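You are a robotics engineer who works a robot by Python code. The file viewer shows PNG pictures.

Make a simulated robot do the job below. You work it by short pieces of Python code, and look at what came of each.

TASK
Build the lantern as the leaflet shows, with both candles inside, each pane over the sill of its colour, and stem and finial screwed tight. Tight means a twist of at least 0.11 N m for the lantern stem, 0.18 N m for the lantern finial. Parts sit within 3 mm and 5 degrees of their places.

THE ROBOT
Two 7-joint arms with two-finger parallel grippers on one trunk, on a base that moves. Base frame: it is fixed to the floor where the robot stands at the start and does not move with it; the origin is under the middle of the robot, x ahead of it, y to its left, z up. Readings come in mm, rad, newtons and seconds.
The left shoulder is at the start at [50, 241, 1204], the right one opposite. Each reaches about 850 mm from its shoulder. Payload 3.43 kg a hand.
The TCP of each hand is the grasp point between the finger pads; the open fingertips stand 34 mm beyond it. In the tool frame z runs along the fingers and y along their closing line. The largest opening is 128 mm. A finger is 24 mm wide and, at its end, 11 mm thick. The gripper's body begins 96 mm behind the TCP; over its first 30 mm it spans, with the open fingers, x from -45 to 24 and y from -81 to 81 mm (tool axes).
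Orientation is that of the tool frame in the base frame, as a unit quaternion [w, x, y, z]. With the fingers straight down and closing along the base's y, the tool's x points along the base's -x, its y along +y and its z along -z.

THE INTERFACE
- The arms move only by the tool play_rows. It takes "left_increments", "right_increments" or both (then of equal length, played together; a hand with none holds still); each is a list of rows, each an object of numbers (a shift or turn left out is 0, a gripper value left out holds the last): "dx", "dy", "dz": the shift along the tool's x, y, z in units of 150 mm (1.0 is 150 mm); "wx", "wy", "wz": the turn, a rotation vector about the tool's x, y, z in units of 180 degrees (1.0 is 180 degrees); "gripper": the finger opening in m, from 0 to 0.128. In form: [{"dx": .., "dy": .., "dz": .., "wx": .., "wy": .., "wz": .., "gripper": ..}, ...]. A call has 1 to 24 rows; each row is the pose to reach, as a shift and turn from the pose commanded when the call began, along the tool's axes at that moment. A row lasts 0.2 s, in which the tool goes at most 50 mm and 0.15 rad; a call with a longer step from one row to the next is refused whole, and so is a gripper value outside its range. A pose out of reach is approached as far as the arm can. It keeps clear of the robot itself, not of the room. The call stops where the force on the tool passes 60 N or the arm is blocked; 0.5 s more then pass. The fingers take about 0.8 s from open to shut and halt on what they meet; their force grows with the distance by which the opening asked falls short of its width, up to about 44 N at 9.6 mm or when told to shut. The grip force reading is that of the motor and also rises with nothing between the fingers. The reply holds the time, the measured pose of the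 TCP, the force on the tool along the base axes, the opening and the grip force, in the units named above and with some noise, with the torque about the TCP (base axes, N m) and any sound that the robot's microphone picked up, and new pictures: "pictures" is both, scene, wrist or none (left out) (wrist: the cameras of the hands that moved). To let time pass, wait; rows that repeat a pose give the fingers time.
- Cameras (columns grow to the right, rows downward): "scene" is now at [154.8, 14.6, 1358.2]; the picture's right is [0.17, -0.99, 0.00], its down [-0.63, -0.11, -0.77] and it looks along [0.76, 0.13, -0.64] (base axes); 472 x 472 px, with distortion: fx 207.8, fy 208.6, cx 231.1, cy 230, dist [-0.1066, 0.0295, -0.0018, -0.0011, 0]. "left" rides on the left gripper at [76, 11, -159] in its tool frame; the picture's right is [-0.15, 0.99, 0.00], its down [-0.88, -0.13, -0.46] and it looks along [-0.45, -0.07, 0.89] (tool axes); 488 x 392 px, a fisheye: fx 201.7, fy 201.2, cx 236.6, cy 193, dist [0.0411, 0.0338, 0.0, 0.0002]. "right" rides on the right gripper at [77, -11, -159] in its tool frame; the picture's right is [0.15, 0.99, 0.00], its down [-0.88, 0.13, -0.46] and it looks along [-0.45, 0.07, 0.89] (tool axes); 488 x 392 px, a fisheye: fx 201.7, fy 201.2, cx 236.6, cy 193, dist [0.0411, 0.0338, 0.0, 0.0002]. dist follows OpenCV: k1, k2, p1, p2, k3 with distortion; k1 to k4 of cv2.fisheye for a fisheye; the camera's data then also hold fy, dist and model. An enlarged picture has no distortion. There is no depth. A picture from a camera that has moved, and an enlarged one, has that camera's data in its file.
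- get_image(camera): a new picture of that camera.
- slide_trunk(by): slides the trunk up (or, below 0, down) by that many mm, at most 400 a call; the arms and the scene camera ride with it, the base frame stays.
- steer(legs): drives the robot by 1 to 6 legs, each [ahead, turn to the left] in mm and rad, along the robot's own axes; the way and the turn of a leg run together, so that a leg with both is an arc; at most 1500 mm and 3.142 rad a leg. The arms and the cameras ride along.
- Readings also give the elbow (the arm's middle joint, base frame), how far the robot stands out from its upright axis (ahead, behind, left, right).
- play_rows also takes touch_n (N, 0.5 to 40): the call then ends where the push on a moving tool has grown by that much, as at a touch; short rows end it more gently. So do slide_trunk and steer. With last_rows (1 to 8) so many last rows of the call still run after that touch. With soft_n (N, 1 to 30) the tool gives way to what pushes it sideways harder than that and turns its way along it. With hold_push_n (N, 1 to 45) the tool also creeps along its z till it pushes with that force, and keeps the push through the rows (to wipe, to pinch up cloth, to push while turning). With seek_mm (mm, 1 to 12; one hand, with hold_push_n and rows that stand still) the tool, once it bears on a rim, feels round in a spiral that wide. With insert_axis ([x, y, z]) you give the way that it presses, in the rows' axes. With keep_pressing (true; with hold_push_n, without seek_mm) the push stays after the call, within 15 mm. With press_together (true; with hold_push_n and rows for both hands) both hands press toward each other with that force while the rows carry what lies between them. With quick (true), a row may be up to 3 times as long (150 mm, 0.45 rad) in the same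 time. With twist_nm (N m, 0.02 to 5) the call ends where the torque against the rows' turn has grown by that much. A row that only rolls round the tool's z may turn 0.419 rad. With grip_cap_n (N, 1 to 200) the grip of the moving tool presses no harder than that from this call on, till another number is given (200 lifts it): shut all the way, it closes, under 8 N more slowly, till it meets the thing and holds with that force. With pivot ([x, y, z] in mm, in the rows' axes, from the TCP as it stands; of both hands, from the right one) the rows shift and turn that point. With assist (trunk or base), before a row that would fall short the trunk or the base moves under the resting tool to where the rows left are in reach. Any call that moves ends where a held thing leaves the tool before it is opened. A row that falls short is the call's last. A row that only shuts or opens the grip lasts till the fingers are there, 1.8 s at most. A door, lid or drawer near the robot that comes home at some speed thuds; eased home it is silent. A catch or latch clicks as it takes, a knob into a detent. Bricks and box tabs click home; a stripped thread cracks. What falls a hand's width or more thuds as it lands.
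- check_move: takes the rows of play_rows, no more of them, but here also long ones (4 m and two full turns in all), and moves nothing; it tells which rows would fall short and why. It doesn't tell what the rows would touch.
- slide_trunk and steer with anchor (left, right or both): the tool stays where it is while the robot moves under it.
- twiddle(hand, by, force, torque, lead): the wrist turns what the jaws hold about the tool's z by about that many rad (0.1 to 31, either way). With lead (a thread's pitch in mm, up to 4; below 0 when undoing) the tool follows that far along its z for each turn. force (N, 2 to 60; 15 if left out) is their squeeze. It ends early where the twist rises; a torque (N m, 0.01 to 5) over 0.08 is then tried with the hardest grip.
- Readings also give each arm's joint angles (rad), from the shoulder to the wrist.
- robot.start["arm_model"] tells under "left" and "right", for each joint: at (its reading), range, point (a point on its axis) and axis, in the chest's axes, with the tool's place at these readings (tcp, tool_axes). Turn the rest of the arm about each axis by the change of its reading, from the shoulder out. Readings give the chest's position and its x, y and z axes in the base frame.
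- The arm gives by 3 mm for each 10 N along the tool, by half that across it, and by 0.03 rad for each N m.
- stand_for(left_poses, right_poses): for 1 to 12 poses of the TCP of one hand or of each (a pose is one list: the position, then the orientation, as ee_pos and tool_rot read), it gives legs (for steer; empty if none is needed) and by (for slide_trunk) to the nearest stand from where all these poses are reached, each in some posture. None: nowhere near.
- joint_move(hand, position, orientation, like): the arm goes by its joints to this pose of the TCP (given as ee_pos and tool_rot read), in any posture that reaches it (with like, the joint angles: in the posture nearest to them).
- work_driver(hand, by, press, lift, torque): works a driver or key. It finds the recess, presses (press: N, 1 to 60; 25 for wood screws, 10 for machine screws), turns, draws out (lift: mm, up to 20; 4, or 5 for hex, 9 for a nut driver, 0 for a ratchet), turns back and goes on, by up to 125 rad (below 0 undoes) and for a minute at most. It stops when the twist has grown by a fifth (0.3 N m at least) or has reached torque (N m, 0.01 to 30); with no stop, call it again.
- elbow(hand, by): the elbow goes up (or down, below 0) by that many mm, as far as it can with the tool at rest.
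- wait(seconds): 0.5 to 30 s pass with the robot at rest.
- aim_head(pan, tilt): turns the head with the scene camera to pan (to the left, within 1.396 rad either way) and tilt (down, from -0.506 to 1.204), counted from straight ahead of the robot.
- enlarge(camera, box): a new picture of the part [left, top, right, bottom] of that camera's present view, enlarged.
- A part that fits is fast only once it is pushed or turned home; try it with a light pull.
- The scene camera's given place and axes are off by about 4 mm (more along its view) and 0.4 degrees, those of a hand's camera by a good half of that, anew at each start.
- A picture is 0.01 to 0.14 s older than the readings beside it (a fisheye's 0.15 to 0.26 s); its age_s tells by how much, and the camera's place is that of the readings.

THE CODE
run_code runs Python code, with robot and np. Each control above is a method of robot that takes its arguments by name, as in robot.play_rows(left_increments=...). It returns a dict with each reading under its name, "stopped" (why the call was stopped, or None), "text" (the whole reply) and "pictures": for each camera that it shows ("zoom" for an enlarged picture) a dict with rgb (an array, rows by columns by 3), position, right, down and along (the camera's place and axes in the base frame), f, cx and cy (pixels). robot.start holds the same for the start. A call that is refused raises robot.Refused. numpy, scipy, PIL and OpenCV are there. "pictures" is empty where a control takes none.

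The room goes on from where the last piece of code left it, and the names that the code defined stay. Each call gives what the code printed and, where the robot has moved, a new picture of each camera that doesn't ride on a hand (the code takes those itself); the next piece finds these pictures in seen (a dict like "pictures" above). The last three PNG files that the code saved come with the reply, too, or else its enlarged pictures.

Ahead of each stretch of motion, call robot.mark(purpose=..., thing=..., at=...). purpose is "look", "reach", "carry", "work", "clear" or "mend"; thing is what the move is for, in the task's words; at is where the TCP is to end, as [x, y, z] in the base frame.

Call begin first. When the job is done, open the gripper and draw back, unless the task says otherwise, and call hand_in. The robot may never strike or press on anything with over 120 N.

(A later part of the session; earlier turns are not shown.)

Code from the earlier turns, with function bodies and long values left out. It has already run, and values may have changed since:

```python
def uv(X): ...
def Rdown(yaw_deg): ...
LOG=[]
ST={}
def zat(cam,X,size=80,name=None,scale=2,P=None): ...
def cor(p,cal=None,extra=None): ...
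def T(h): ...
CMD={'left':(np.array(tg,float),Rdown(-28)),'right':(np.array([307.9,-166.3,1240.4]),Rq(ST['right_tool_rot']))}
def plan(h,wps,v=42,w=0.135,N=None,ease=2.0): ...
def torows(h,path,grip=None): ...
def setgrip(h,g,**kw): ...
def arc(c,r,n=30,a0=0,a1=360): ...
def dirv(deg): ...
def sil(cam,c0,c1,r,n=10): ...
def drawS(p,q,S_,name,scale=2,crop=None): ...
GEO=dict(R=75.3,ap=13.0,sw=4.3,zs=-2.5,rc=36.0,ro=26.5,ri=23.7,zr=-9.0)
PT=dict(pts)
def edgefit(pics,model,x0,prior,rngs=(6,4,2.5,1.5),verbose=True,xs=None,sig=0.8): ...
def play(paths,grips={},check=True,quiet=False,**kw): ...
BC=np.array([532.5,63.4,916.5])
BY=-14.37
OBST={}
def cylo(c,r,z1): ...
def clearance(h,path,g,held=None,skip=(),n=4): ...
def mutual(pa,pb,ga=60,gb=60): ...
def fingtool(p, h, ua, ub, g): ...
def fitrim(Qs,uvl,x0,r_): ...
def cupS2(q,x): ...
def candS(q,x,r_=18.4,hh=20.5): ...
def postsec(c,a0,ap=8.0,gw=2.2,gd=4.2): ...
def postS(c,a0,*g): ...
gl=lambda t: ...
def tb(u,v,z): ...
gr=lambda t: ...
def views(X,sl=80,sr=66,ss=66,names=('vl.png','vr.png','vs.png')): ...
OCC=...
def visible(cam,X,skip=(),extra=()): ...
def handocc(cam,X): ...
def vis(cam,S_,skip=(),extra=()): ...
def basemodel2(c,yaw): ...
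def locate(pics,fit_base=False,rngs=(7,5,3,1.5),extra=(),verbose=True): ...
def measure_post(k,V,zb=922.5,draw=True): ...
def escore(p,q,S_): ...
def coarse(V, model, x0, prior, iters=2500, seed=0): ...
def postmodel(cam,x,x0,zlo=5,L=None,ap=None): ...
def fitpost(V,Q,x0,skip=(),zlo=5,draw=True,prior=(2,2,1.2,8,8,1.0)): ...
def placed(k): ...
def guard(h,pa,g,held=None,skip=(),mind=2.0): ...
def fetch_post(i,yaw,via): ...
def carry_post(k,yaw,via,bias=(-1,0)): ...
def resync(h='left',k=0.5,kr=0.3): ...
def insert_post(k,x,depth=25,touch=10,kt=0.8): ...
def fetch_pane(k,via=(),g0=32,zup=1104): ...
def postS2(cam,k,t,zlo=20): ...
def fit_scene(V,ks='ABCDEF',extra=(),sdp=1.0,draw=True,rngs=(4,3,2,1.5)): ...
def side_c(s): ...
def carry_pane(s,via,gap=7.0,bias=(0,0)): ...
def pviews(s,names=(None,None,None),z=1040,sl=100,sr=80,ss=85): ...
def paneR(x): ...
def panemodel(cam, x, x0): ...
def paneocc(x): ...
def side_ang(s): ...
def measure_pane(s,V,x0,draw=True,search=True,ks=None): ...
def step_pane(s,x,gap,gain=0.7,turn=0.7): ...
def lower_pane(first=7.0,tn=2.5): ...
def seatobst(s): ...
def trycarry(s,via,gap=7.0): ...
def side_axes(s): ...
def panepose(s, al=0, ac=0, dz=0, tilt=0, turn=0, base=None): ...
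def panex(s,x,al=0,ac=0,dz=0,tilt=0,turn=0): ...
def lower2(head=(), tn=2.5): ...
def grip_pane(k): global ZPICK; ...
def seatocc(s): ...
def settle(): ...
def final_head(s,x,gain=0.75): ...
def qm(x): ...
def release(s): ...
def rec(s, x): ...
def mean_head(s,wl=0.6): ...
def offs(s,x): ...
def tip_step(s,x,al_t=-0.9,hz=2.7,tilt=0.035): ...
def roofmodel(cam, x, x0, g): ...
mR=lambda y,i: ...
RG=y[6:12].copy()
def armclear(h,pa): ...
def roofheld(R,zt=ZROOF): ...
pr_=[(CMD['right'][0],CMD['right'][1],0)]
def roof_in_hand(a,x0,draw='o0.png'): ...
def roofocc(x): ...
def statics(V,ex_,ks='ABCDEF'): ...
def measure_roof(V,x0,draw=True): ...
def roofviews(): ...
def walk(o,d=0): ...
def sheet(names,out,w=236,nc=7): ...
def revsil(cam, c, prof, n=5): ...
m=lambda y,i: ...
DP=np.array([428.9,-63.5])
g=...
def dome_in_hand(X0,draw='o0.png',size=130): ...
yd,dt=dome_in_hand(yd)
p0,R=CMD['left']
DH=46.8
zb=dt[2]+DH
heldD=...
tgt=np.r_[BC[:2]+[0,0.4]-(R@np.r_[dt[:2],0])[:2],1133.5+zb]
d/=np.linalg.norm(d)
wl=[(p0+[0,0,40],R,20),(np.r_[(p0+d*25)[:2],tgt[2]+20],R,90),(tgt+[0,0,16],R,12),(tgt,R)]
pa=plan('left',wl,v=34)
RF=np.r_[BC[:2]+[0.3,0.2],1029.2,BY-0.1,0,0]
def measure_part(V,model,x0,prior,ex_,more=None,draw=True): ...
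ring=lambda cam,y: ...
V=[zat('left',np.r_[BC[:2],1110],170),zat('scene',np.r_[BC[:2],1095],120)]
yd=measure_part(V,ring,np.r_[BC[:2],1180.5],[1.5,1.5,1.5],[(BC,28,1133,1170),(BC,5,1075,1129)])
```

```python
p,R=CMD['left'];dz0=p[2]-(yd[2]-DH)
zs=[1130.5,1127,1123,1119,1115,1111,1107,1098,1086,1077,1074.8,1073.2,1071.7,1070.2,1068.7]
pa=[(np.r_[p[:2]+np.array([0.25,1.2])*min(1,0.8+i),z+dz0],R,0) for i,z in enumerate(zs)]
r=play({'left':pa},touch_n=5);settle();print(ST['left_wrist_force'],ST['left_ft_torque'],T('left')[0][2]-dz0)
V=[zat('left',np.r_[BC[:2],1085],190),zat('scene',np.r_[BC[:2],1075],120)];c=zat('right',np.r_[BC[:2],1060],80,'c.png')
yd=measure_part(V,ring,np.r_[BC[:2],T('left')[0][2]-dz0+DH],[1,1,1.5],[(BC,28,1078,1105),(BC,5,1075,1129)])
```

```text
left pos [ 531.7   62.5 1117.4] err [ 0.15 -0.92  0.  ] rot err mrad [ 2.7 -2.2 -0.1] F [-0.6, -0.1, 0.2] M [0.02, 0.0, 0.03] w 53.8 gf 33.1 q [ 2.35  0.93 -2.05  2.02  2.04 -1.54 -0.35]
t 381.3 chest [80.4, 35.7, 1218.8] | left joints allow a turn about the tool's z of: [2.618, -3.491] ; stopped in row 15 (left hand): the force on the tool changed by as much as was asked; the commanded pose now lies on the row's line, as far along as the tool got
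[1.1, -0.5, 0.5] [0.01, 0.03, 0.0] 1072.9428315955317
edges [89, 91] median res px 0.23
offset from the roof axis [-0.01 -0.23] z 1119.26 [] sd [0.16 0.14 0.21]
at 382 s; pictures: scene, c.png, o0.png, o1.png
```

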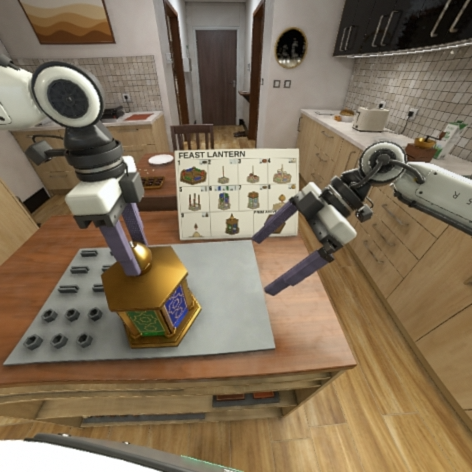

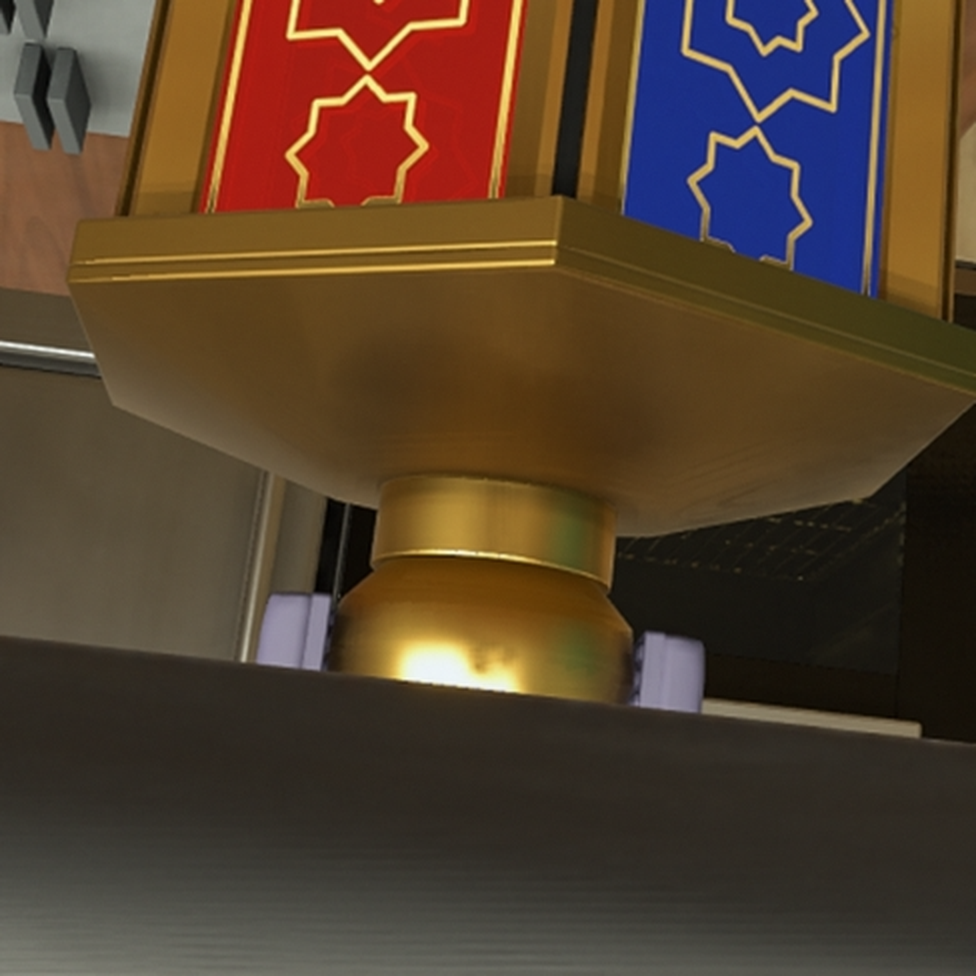

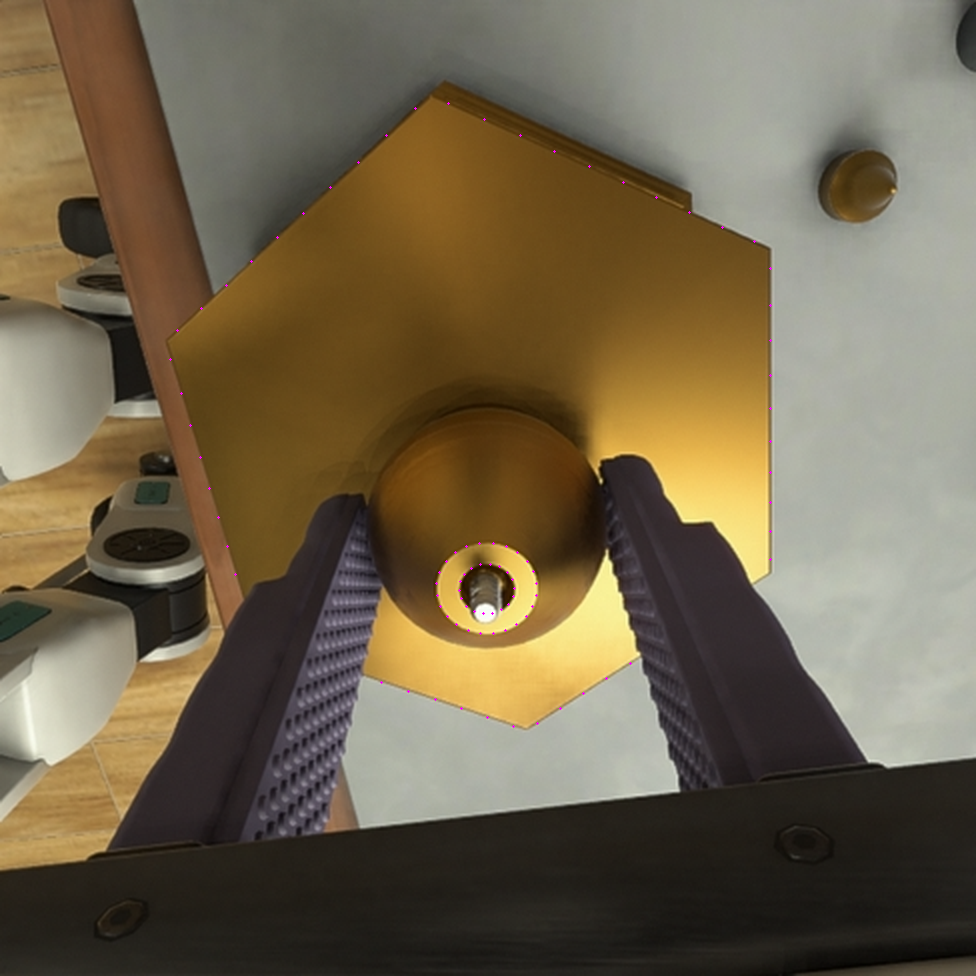

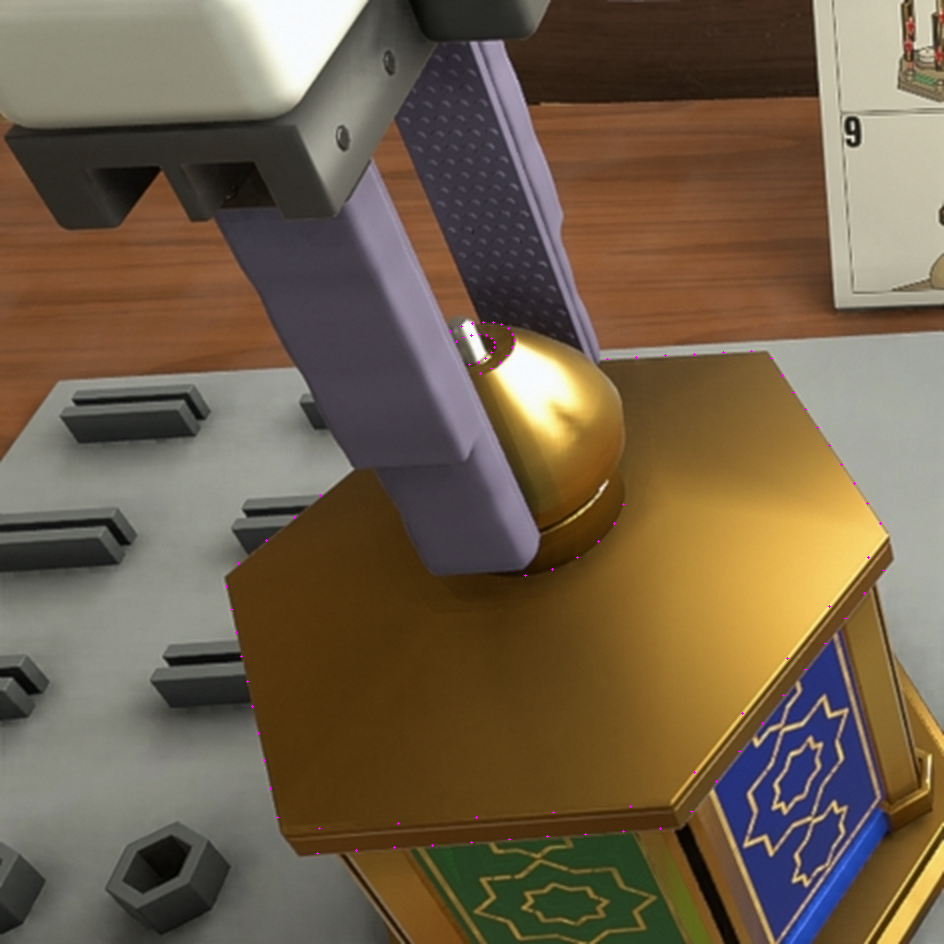

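```python
robot.mark(purpose='clear',thing='dome',at=[float(a) for a in CMD['left'][0].round()])
r=setgrip('left',68,quiet=True);settle()
OBST['domeS']=cylo(BC,28.5,1108);OBST['domeT']=cylo(BC,17,1120)
for L in LOG:
    if 20<L['t']<140: print(L['t'],L['left_ee_pos'],L['left_grip_width'],L['left_wrist_force'],L['left_ft_torque'],L['left_joint angles'][6],{k:v for k,v in L.items() if not k.startswith(('left_','right_','chest','head','t','reach','stops')) and v is not None and len(str(v))<300})
FP=PT['fin'][:2]
VF=[zat('scene',np.r_[FP,905],30,'a.png'),zat('left',np.r_[FP,905],50,'b.png')]
```

```text
21.7 [533.8, 63.1, 1118.2] 9.0 [0.1, 0.7, -1.2] [0.0, -0.03, 0.01] 1.014 {"left joints allow a turn about the tool's z of": [4.014, -2.269], "right joints allow a turn about the tool's z of": [6.109, -0.524], 'robot x, y, heading': [82.4, 35.1, -0.503], 'stands out': [449.0, 280.0, 550.0, 295.0]}
23.1 [533.8, 63.1, 1117.9] 9.0 [0.3, 0.1, -1.8] [0.0, -0.03, -0.02] 1.014 {'stopped': "stopped in row 5 (right hand): the force on the tool changed by as much as was asked; the commanded pose now lies on the row's line, as far along as the tool got", "right joints allow a turn about the tool's z of": [6.109, -0.524], 'robot x, y, heading': [82.4, 35.1, -0.503], 'stands out': [449.0, 280.0, 550.0, 295.0], 'stopped in row 5 (right hand)': "the force on the tool changed by as much as was asked; the commanded pose now lies on the row's line, as far along as the tool got"}
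25.4 [533.7, 62.2, 1101.9] 9.0 [-0.4, 0.0, 0.5] [0.0, 0.05, 0.05] 1.026 {'stopped': "stopped in row 9 (left hand): the force on the tool changed by as much as was asked; the commanded pose now lies on the row's line, as far along as the tool got", "left joints allow a turn about the tool's z of": [4.014, -2.094], 'robot x, y, heading': [82.4, 35.1, -0.503], 'stands out': [449.0, 280.0, 552.0, 295.0], 'stopped in row 9 (left hand)': "the force on the tool changed by as much as was asked; the commanded pose now lies on the row's line, as far along as the tool got"}
25.8 [533.6, 62.2, 1101.9] 9.0 [0.3, 0.2, 0.9] [-0.03, 0.05, 0.03] 1.026 {"right joints allow a turn about the tool's z of": [6.109, -0.524], 'robot x, y, heading': [82.4, 35.1, -0.503], 'stands out': [449.0, 280.0, 552.0, 295.0]}
85.7 [531.1, 63.3, 1101.0] 37.2 [-0.2, 0.0, 0.0] [0.02, 0.03, 0.0] -2.524 {'robot x, y, heading': [82.4, 35.1, -0.503], 'stands out': [468.0, 280.0, 548.0, 295.0], 'fingers rolled': 16.232, 'strokes': 6}
135.8 [531.5, 64.3, 1098.9] 17.3 [0.3, -0.7, 0.5] [0.0, -0.03, 0.01] -1.459 {'stopped': 'the twist at the wrist rose to the torque asked for', 'robot x, y, heading': [82.4, 35.1, -0.503], 'stands out': [475.0, 280.0, 549.0, 295.0], 'fingers rolled': 8.308, 'strokes': 6}
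at 383 s; pictures: scene, a.png, b.png
```

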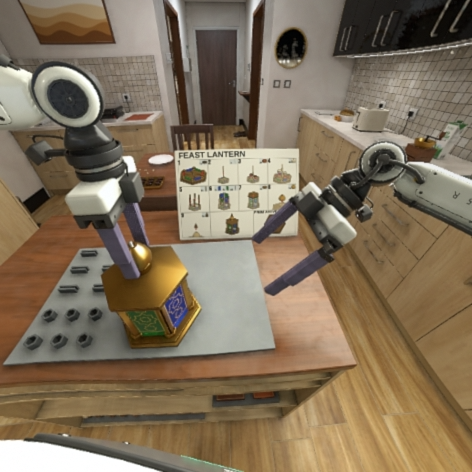

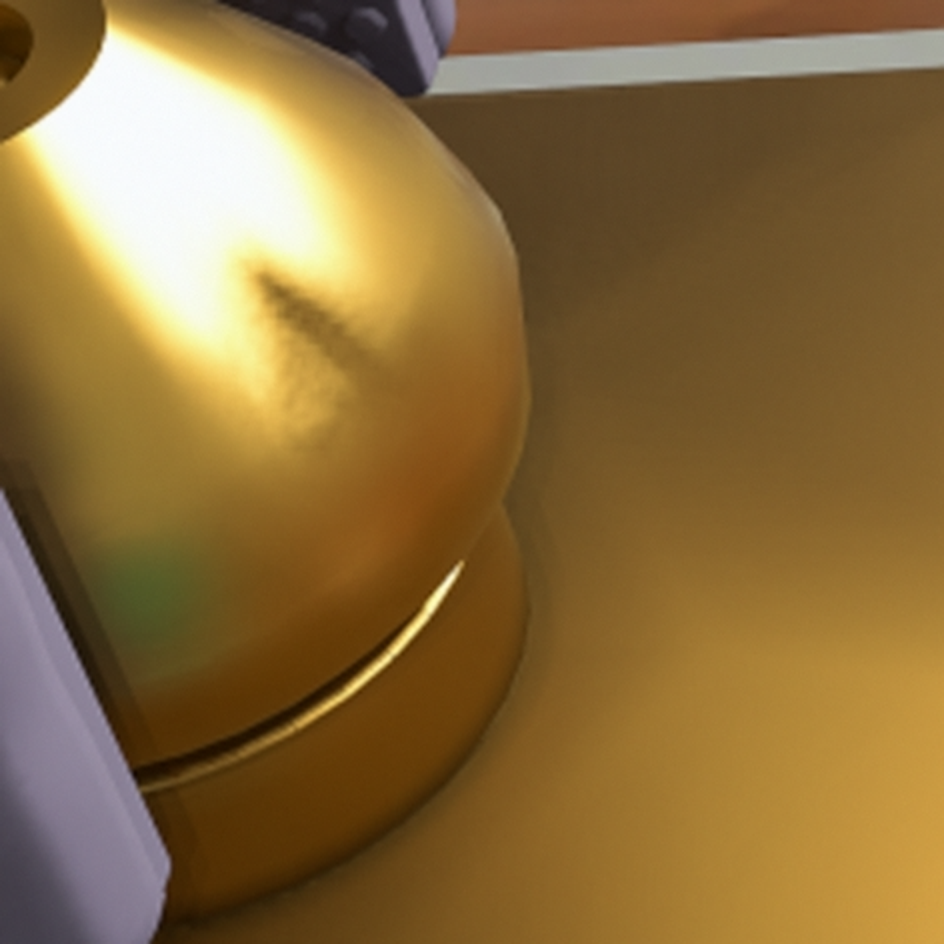

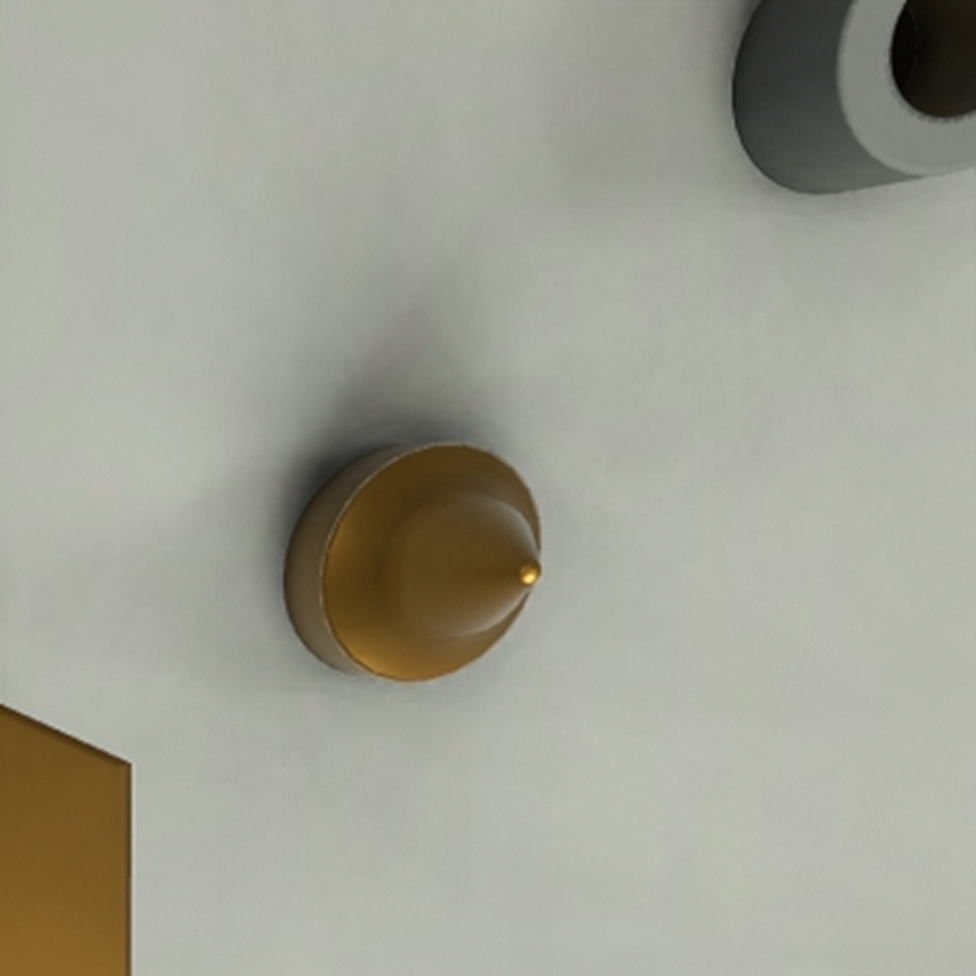

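```python
def finmodel(cam,y,r_=12.8,hc=13.0,ht=41.7):
    c=np.array(y[:3]);v=np.array(cam)-c;a=np.degrees(np.arctan2(v[1],v[0]))
    return np.vstack([arc(c+[0,0,hc],r_,22,a-135,a+135),arc(c,r_,9,a-65,a+65)]+sil(cam,c+[0,0,2],c+[0,0,hc-2],r_,3))
p=VF[1];q=cor(p);m=lambda y,i:(q,finmodel(q['position'],y,y[3],y[4]))
x0=np.r_[FP,887,12.8,13];y=coarse([p],m,x0,[2,2,.2,.3,1],iters=1500);y=edgefit([p],m,x0,[3,3,.2,.5,1],xs=y,rngs=(4,3,2));print(y);drawS(p,*m(y,0),'o0.png');FY=y.copy()
print(GEO if len(str(GEO))<600 else '')
```

```text
edges [37] median res px 0.26
[692.32  66.89 887.    12.67  14.06]
{'R': np.float64(75.22438089195875), 'ap': np.float64(12.115891179174934), 'sw': np.float64(4.037835007084835), 'zs': np.float64(0.039332319188764224), 'rc': np.float64(36.05427117218016), 'ro': np.float64(25.87823497953694), 'ri': np.float64(23.54537133682474), 'zr': np.float64(-9.6387847379744)}
at 383 s; pictures: o0.png
```

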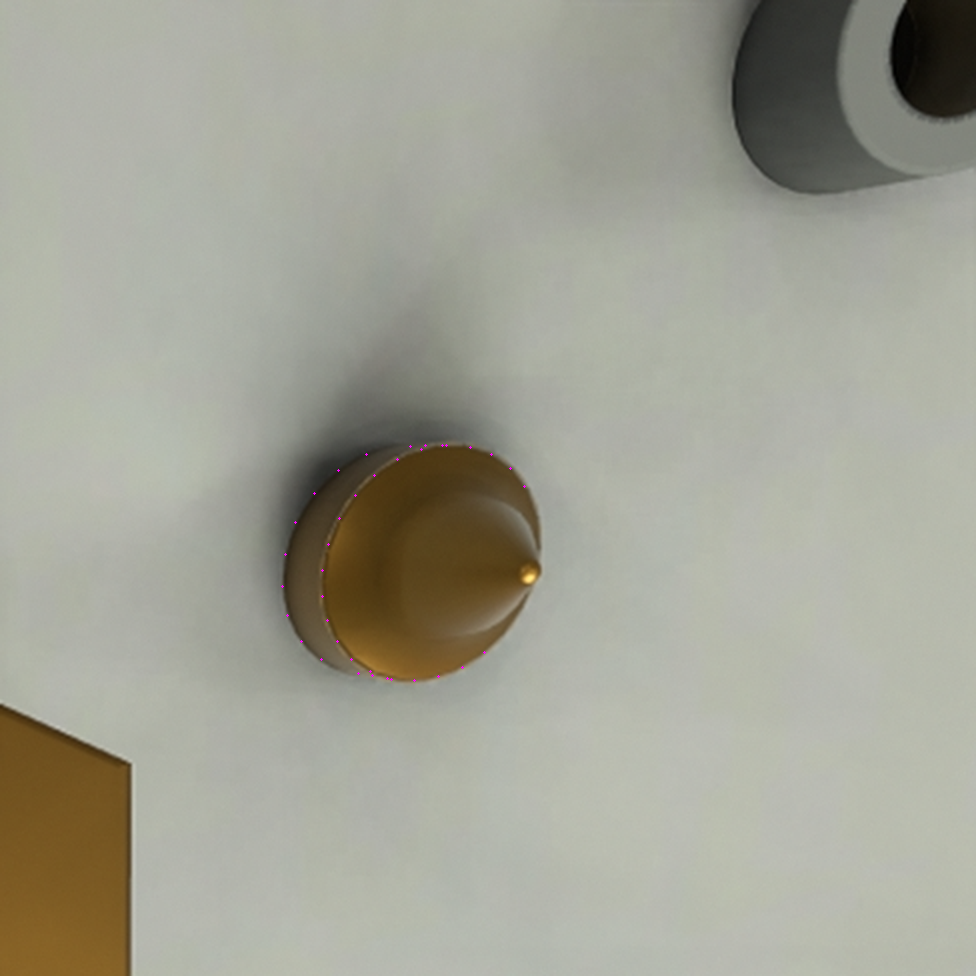

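```python
FP=np.array([692.8,67.4]);OBST['fin']=cylo(FP,13,929);YF=-171.;ZF=926.6
p0,R0=CMD['left'];R=Rdown(YF);vdir=dirv(BY+90)
wl=[(p0+vdir*52+[0,0,14],R0,22),(np.r_[FP,1105],R,60),(np.r_[FP,ZF],R)]
pl=plan('left',wl,v=36);gl_=lambda t:68 if t<1.3 else 42
clearance('left',pl,gl_,skip=('domeS',),n=6);clearance('left',pl,gl_,n=2);armclear('left',pl)
Rr=CMD['right'][1];tip=np.r_[BC[:2]+(-62*vdir)[:2],1045.1];prs=tip-Rr@[12,0,35.5]
pr2=plan('right',[(prs+[0,0,22]-vdir*25,Rr,20),(prs+[0,0,7],Rr)],v=20,N=len(pl));gr_=lambda t:40
print(len(pl),len(pr2),prs,uv(prs));mutual(pl,pr2,68,90)
clearance('right',pr2,40,skip=('roofB','roofC'),n=4)
print(robot.check_move(left_increments=torows('left',pl),right_increments=torows('right',pr2))['text'][:300])
for yw in range(-260,20,40): print(yw,end=' ');mutual([(np.r_[BC[:2],1158],Rdown(yw),0)],[(prs,Rr,0)],40,40)
```

```text
left 18 rows; nearest [('fin', (8.0, 2.87)), ('knob', (16.0, 0.22)), ('domeT', (16.1, 0.22)), ('roofA', (23.1, 2.97)), ('roofC', (25.4, 0.22)), ('stem', (28.1, 0.22))]
left 18 rows; nearest [('domeS', (4.6, 0.22)), ('fin', (8.0, 2.87))]
arm clear [(173, 0), (181, 0), (185, 0), (184, 0), (184, 0), (184, 0), (184, 0), (185, 0), (185, 0), (184, 0), (180, 0), (170, 0), (150, 0), (129, 0), (110, 0), (98, 0), (91, 0), (89, 0)] q end [ 1.79  0.82 -2.1   1.46  1.77 -1.23 -1.92]
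18 18 [ 513.73   -9.86 1080.01] [ 500.04  118.21 1080.01]
mutual [230, 246, 244, 227, 209, 193, 179, 167, 157, 149, 139, 133, 113, 96, 87, 84, 81, 81]
right 18 rows; nearest [('roofA', (13.2, 2.0)), ('pEF', (18.7, 2.0)), ('pAF', (18.7, 2.0)), ('domeS', (20.4, 2.0))]
every row is in reach
-260 mutual [56]
-220 mutual [52]
-180 mutual [51]
-140 mutual [53]
-100 mutual [64]
-60 mutual [51]
-20 mutual [51]
at 383 s; pictures: scene
```

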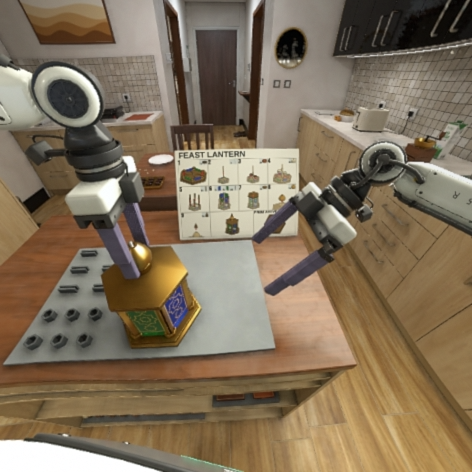

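```python
robot.mark(purpose='reach',thing='finial',at=[693,67,927])
r=play({'left':pl,'right':pr2},{'left':gl_,'right':gr_});settle()
def fin_in_hand(X0,draw='o0.png',size=90):
    a=zat('left',np.array(X0)+[0,0,15],size);q=cor(a);mk=handocc(a['position'],finmodel(q['position'],X0,12.7,14)[:,:3])
    m=lambda y,i:(q,finmodel(q['position'],y,12.7,14)[mk])
    y=coarse([a],m,X0,[2.5,2.5,0.8],iters=1200);y=edgefit([a],m,X0,[3,3,0.8],xs=y,rngs=(3,2))
    p,R=T('left');drawS(a,q,np.vstack([m(y,0)[1],arc(y+[0,0,41],1.2,6)]),draw);print('finial foot',y,'in tool',R.T@(y-p));return y,R.T@(y-p)
yf,ft=fin_in_hand(np.r_[FP,887]);b=zat('scene',np.r_[BC[:2]-[0,30],1070],120,'b.png');c=zat('right',np.r_[BC[:2],1060],200,'c.png')
```

```text
left pos [693.3  67.2 925.8] err [ 0.5 -0.2 -0.8] rot err mrad [ 2.   0.2 -0.9] F [-0.3, 0.3, 0.1] M [0.01, -0.02, 0.01] w 42.0 gf 0.0 q [ 1.78  0.82 -2.09  1.46  1.76 -1.23 -1.92]
right pos [ 513.3   -9.1 1085.6] err [-0.43  0.76 -1.41] rot err mrad [-6.5 -0.3 13.5] F [-0.5, 0.6, 0.0] M [-0.03, -0.04, 0.01] w 40.1 gf 0.1 q [ 1.6   0.14 -1.45  1.49 -1.22  1.08  2.61]
t 387.1 chest [80.0, 36.2, 1218.7] | left joints allow a turn about the tool's z of: [1.047, -4.887] ; right joints allow a turn about the tool's z of: [1.396, -5.585]
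edges [37] median res px 0.29
finial foot [692.03  68.53 887.09] in tool [-0.78 -1.08 38.41]
at 388 s; pictures: scene, o0.png, b.png, c.png
```

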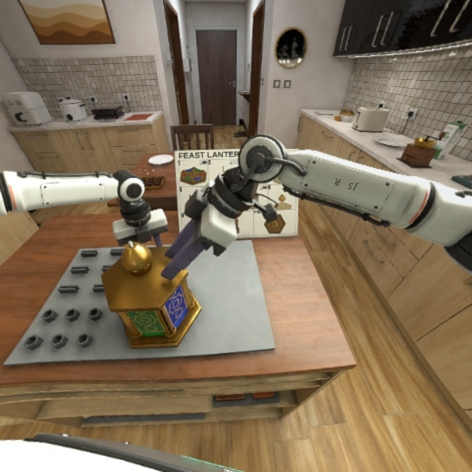

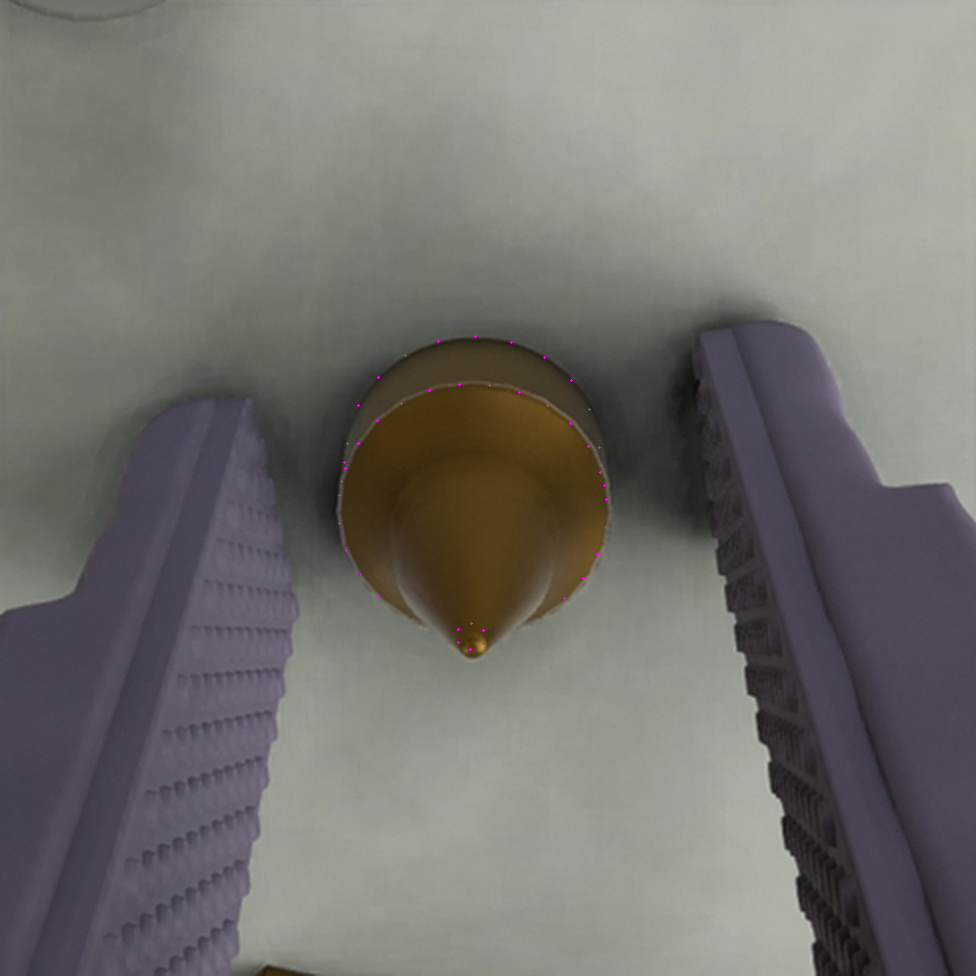

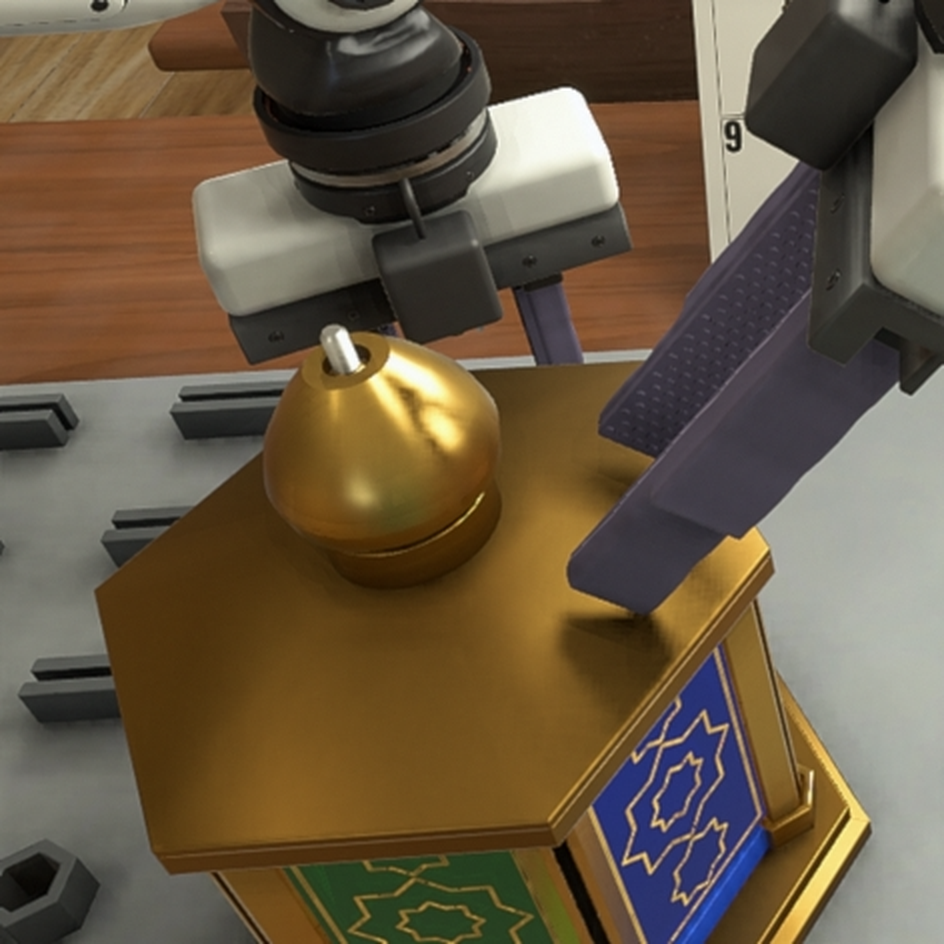

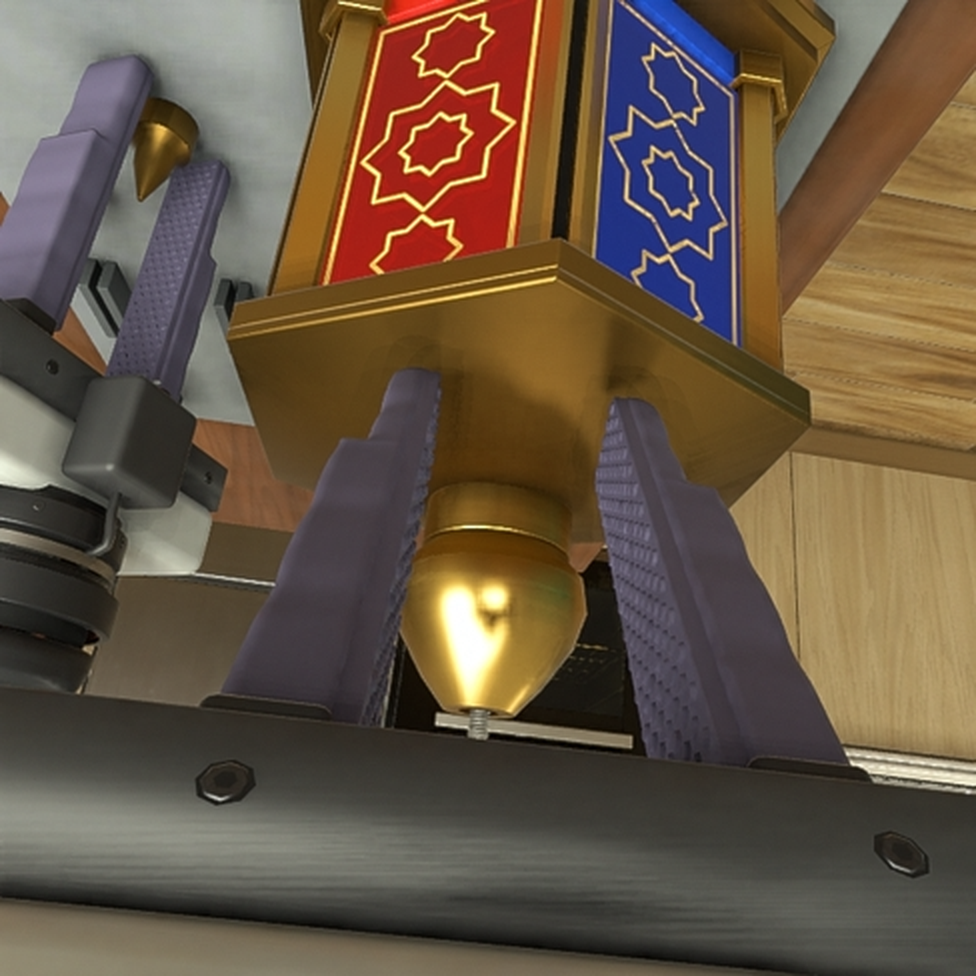

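```python
p,R=CMD['left'];p2=p+R@[-0.7,-1.3,0]
r=play({'left':[(p2,R,0)]},{'left':34},quiet=True);r=setgrip('left',0);settle();print(ST['left_wrist_force'])
yf,ft=fin_in_hand(yf)
```

```text
left pos [692.2  68.4 926.3] err [ 0.29 -0.17 -0.3 ] rot err mrad [ 2.2 -1.8 -2.9] F [-0.4, 0.0, 0.3] M [0.02, 0.0, -0.02] w 24.9 gf 35.0 q [ 1.78  0.83 -2.09  1.46  1.76 -1.24 -1.92]
t 389.3 chest [80.0, 36.2, 1218.7] | left joints allow a turn about the tool's z of: [1.047, -4.887]
[-0.5, 0.8, 0.0]
edges [37] median res px 0.27
finial foot [692.8   66.37 887.08] in tool [ 0.21  2.07 39.21]
at 390 s; pictures: scene, o0.png
```

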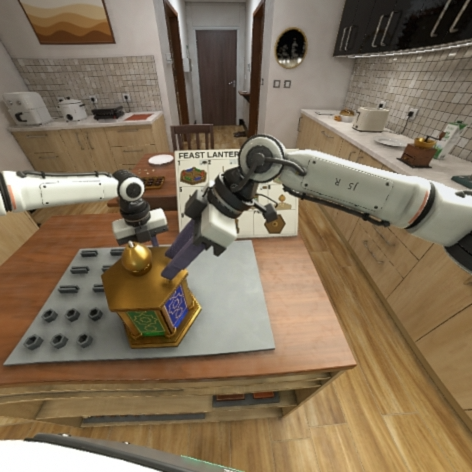

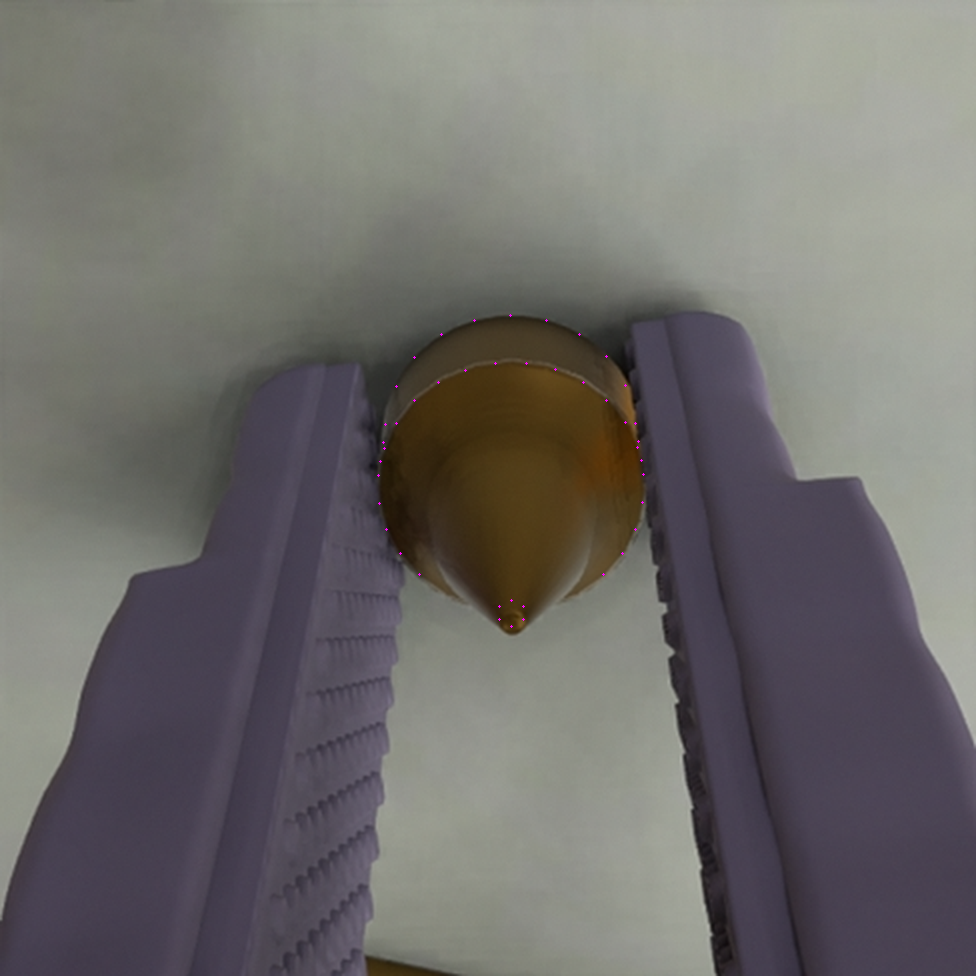

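```python
del OBST['fin']
p0,R=CMD['left'];heldF=np.array([np.r_[ft[:2]+12.7*np.array([np.cos(a),np.sin(a)])*k,ft[2],0] for a in np.radians(np.arange(0,360,30)) for k in(0,0.5,1)])
tgt=np.r_[RF[:2]+[0.1,0.5]-(R@np.r_[ft[0],1.4,0])[:2],1133+ft[2]];d=np.r_[tgt[:2]-p0[:2],0];d/=np.linalg.norm(d)
wl=[(p0+[0,0,40],R,20),(np.r_[(p0+d*22)[:2],tgt[2]+20],R,90),(tgt+[0,0,16],R,12),(tgt,R)]
pa=plan('left',wl,v=34);guard('left',pa,25,heldF);mutual(pa,[(CMD['right'][0],CMD['right'][1],0)]*len(pa),26,40)
robot.mark(purpose='carry',thing='finial',at=[532,63,1163])
r=play({'left':pa});settle();print(ST['left_wrist_force'])
V=[zat('left',np.r_[BC[:2],1125],110,'a.png'),zat('scene',np.r_[BC[:2],1130],60,'b.png'),zat('right',np.r_[BC[:2],1115],90,'c.png')]
```

```text
14 rows; nearest [('stem', (4.0, 4.0)), ('domeT', (13.0, 4.0)), ('roofA', (22.4, 0.29)), ('domeS', (25.0, 4.0))]
mutual [103, 102, 102, 100, 98, 95, 98, 105, 106, 91, 79, 73, 66, 62]
left pos [ 532.4   65.9 1172.2] err [-0.08  0.45 -0.01] rot err mrad [ 2.   0.2 -0.9] F [0.1, 1.0, 0.2] M [0.03, 0.02, -0.01] w 24.8 gf 34.4 q [ 2.34  0.92 -1.89  1.92  2.1  -1.71 -1.52]
t 392.9 chest [80.8, 35.3, 1218.7] | left joints allow a turn about the tool's z of: [1.571, -4.712]
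[0.3, 1.0, -0.4]
at 393 s; pictures: scene, a.png, b.png, c.png
```

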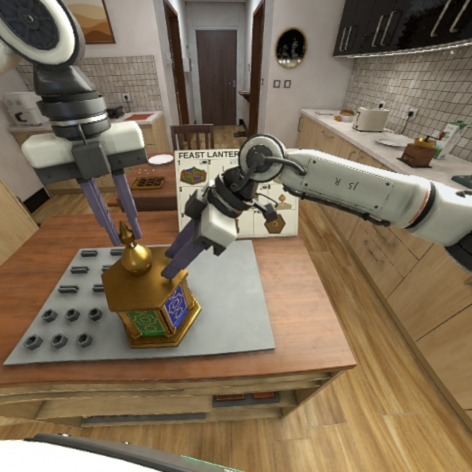

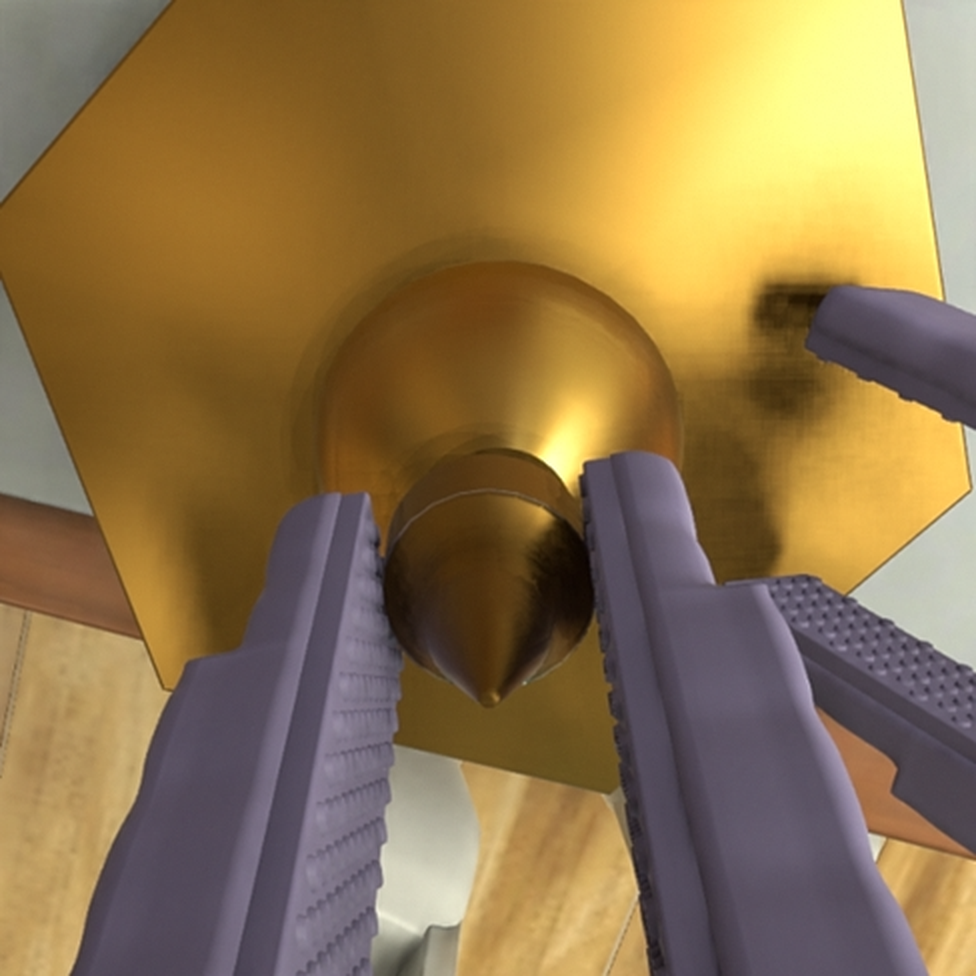

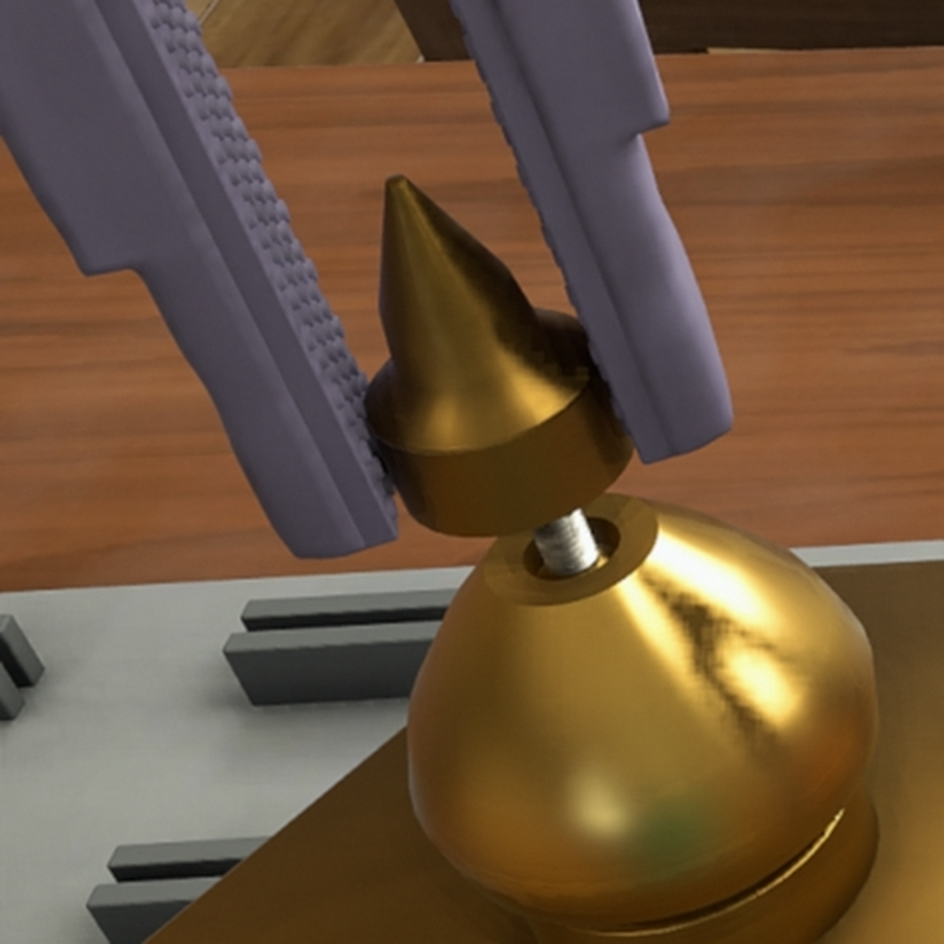

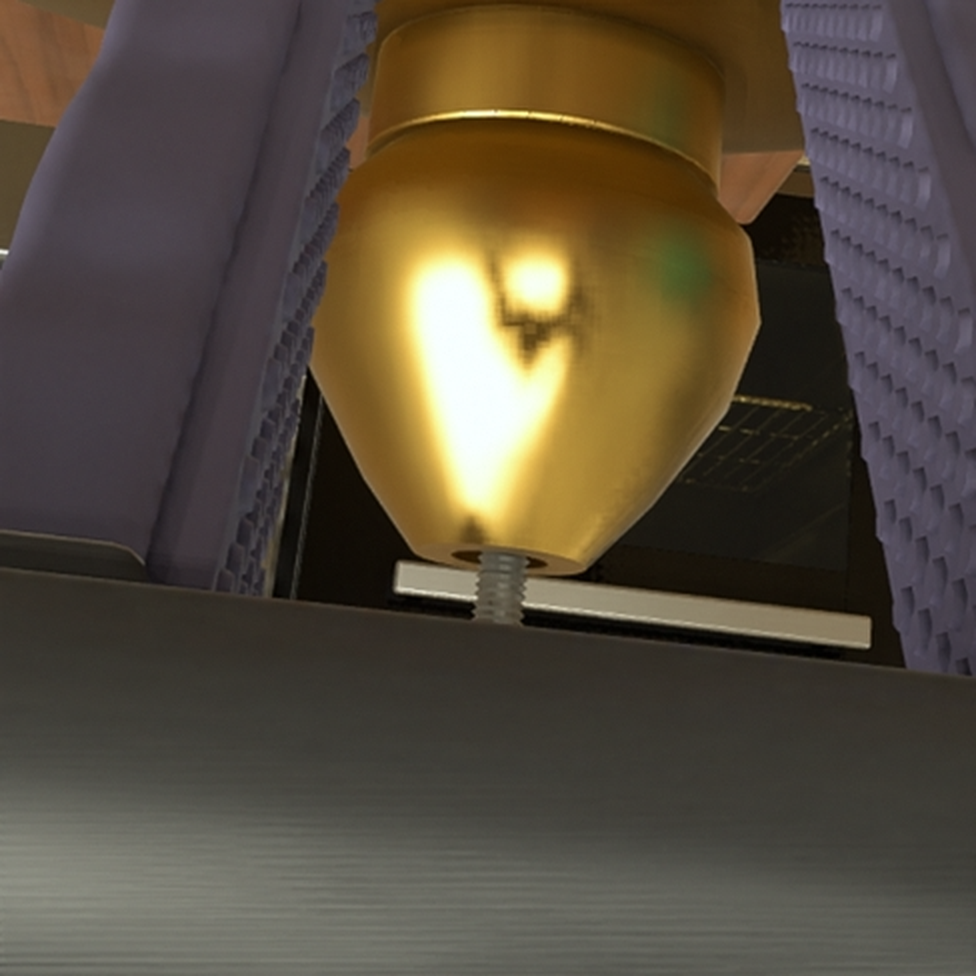

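```python
def measure_fin(x0,draw=True,zs=(1120.5,1124.5)):
    V=[zat('left',np.r_[BC[:2],1100],150),zat('scene',np.r_[BC[:2],1110],80),zat('right',np.r_[BC[:2],1095],120)]
    x0=np.array(x0,float);ex_=[(BC,28,1078,1105),(BC,16,1105,1118),(x0,12.7,x0[2],x0[2]+22)];SS=[]
    for p in V:
        M=roofmodel(p['position'],RF,RF,RG);SS.append(M[handocc(p['position'],M[:,:3])&visible(p['position'],M[:,:3],tuple(OCC),ex_)])
    def parts(cam,y):
        F=finmodel(cam,y[:3],12.7,14);a=np.degrees(np.arctan2(cam[1]-BC[1],cam[0]-BC[0]))
        Dm=np.vstack([arc(y[5:8],10,14,a-110,a+110),arc(y[5:8],5.5,10,a-110,a+110)]);Sm=np.vstack(sil(cam,np.r_[y[3:5],zs[0]],np.r_[y[3:5],zs[1]],2.85,5))
        Eq=arc(np.r_[y[5:7],y[7]-29.5],27.9,16,a+40,a+100);Eq=np.vstack([Eq,arc(np.r_[y[5:7],y[7]-29.5],27.9,16,a-100,a-40)])
        return F,Dm,Sm,Eq
    y0=np.r_[x0,RF[:2],RF[:2],1119.3,np.zeros(18)];MK=[]
    for i,p in enumerate(V):
        F,Dm,Sm,Eq=parts(p['position'],y0);h=lambda M:handocc(p['position'],M[:,:3]);fo=lambda M:visible(p['position'],M[:,:3],tuple(OCC),ex_[2:])
        MK.append((h(F)&(i<2),h(Dm)&fo(Dm)&(i>0),h(Sm)&fo(Sm)&(i>0)))
    def m(y,i):
        P_=parts(V[i]['position'],y);return cor(V[i],extra=y[8+6*i:14+6*i]),np.vstack([SS[i]]+[P_[j][MK[i][j]] for j in range(3)])
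    ys=y0.copy()
    for i,p in enumerate(V): ys[8+6*i:11+6*i]=coarse([p],lambda e,_:(cor(p,extra=np.r_[e,0,0,0]),SS[i]),np.zeros(3),[1.5,1.5,1.2],iters=600)
    Q=[cor(V[i],extra=ys[8+6*i:14+6*i]) for i in range(3)]
    ys[:3]=coarse(V[:2],lambda x,i:(Q[i],finmodel(V[i]['position'],x,12.7,14)[MK[i][0]]),x0,[1.5,1.5,1.5],iters=1200)
    y=edgefit(V,m,y0,np.r_[3,3,3,.7,.7,.7,.7,1,[1,1,1,1.5,1.5,1.5]*3],rngs=(3,2,1.5),xs=ys)
    if draw:
        for i,p in enumerate(V): drawS(p,*m(y,i),f'o{i}.png')
    print('finial - thread',y[:2]-y[3:5],'foot z %.2f'%y[2],'thread-roof',y[3:5]-RF[:2],'dome-roof',y[5:7]-RF[:2],'dome top %.2f'%y[7],'sd',edgefit.sd[:8]);return y[:8]
yy=measure_fin(np.r_[RF[:2]+[0,1],1133])
```

```text
edges [72, 78, 43] median res px 0.29
finial - thread [0.27 1.04] foot z 1132.77 thread-roof [ 0.02 -0.2 ] dome-roof [ 0.05 -0.55] dome top 1119.19 sd [0.19 0.14 0.22 0.68 0.24 0.58 0.21 0.51]
at 393 s; pictures: o0.png, o1.png, o2.png
```

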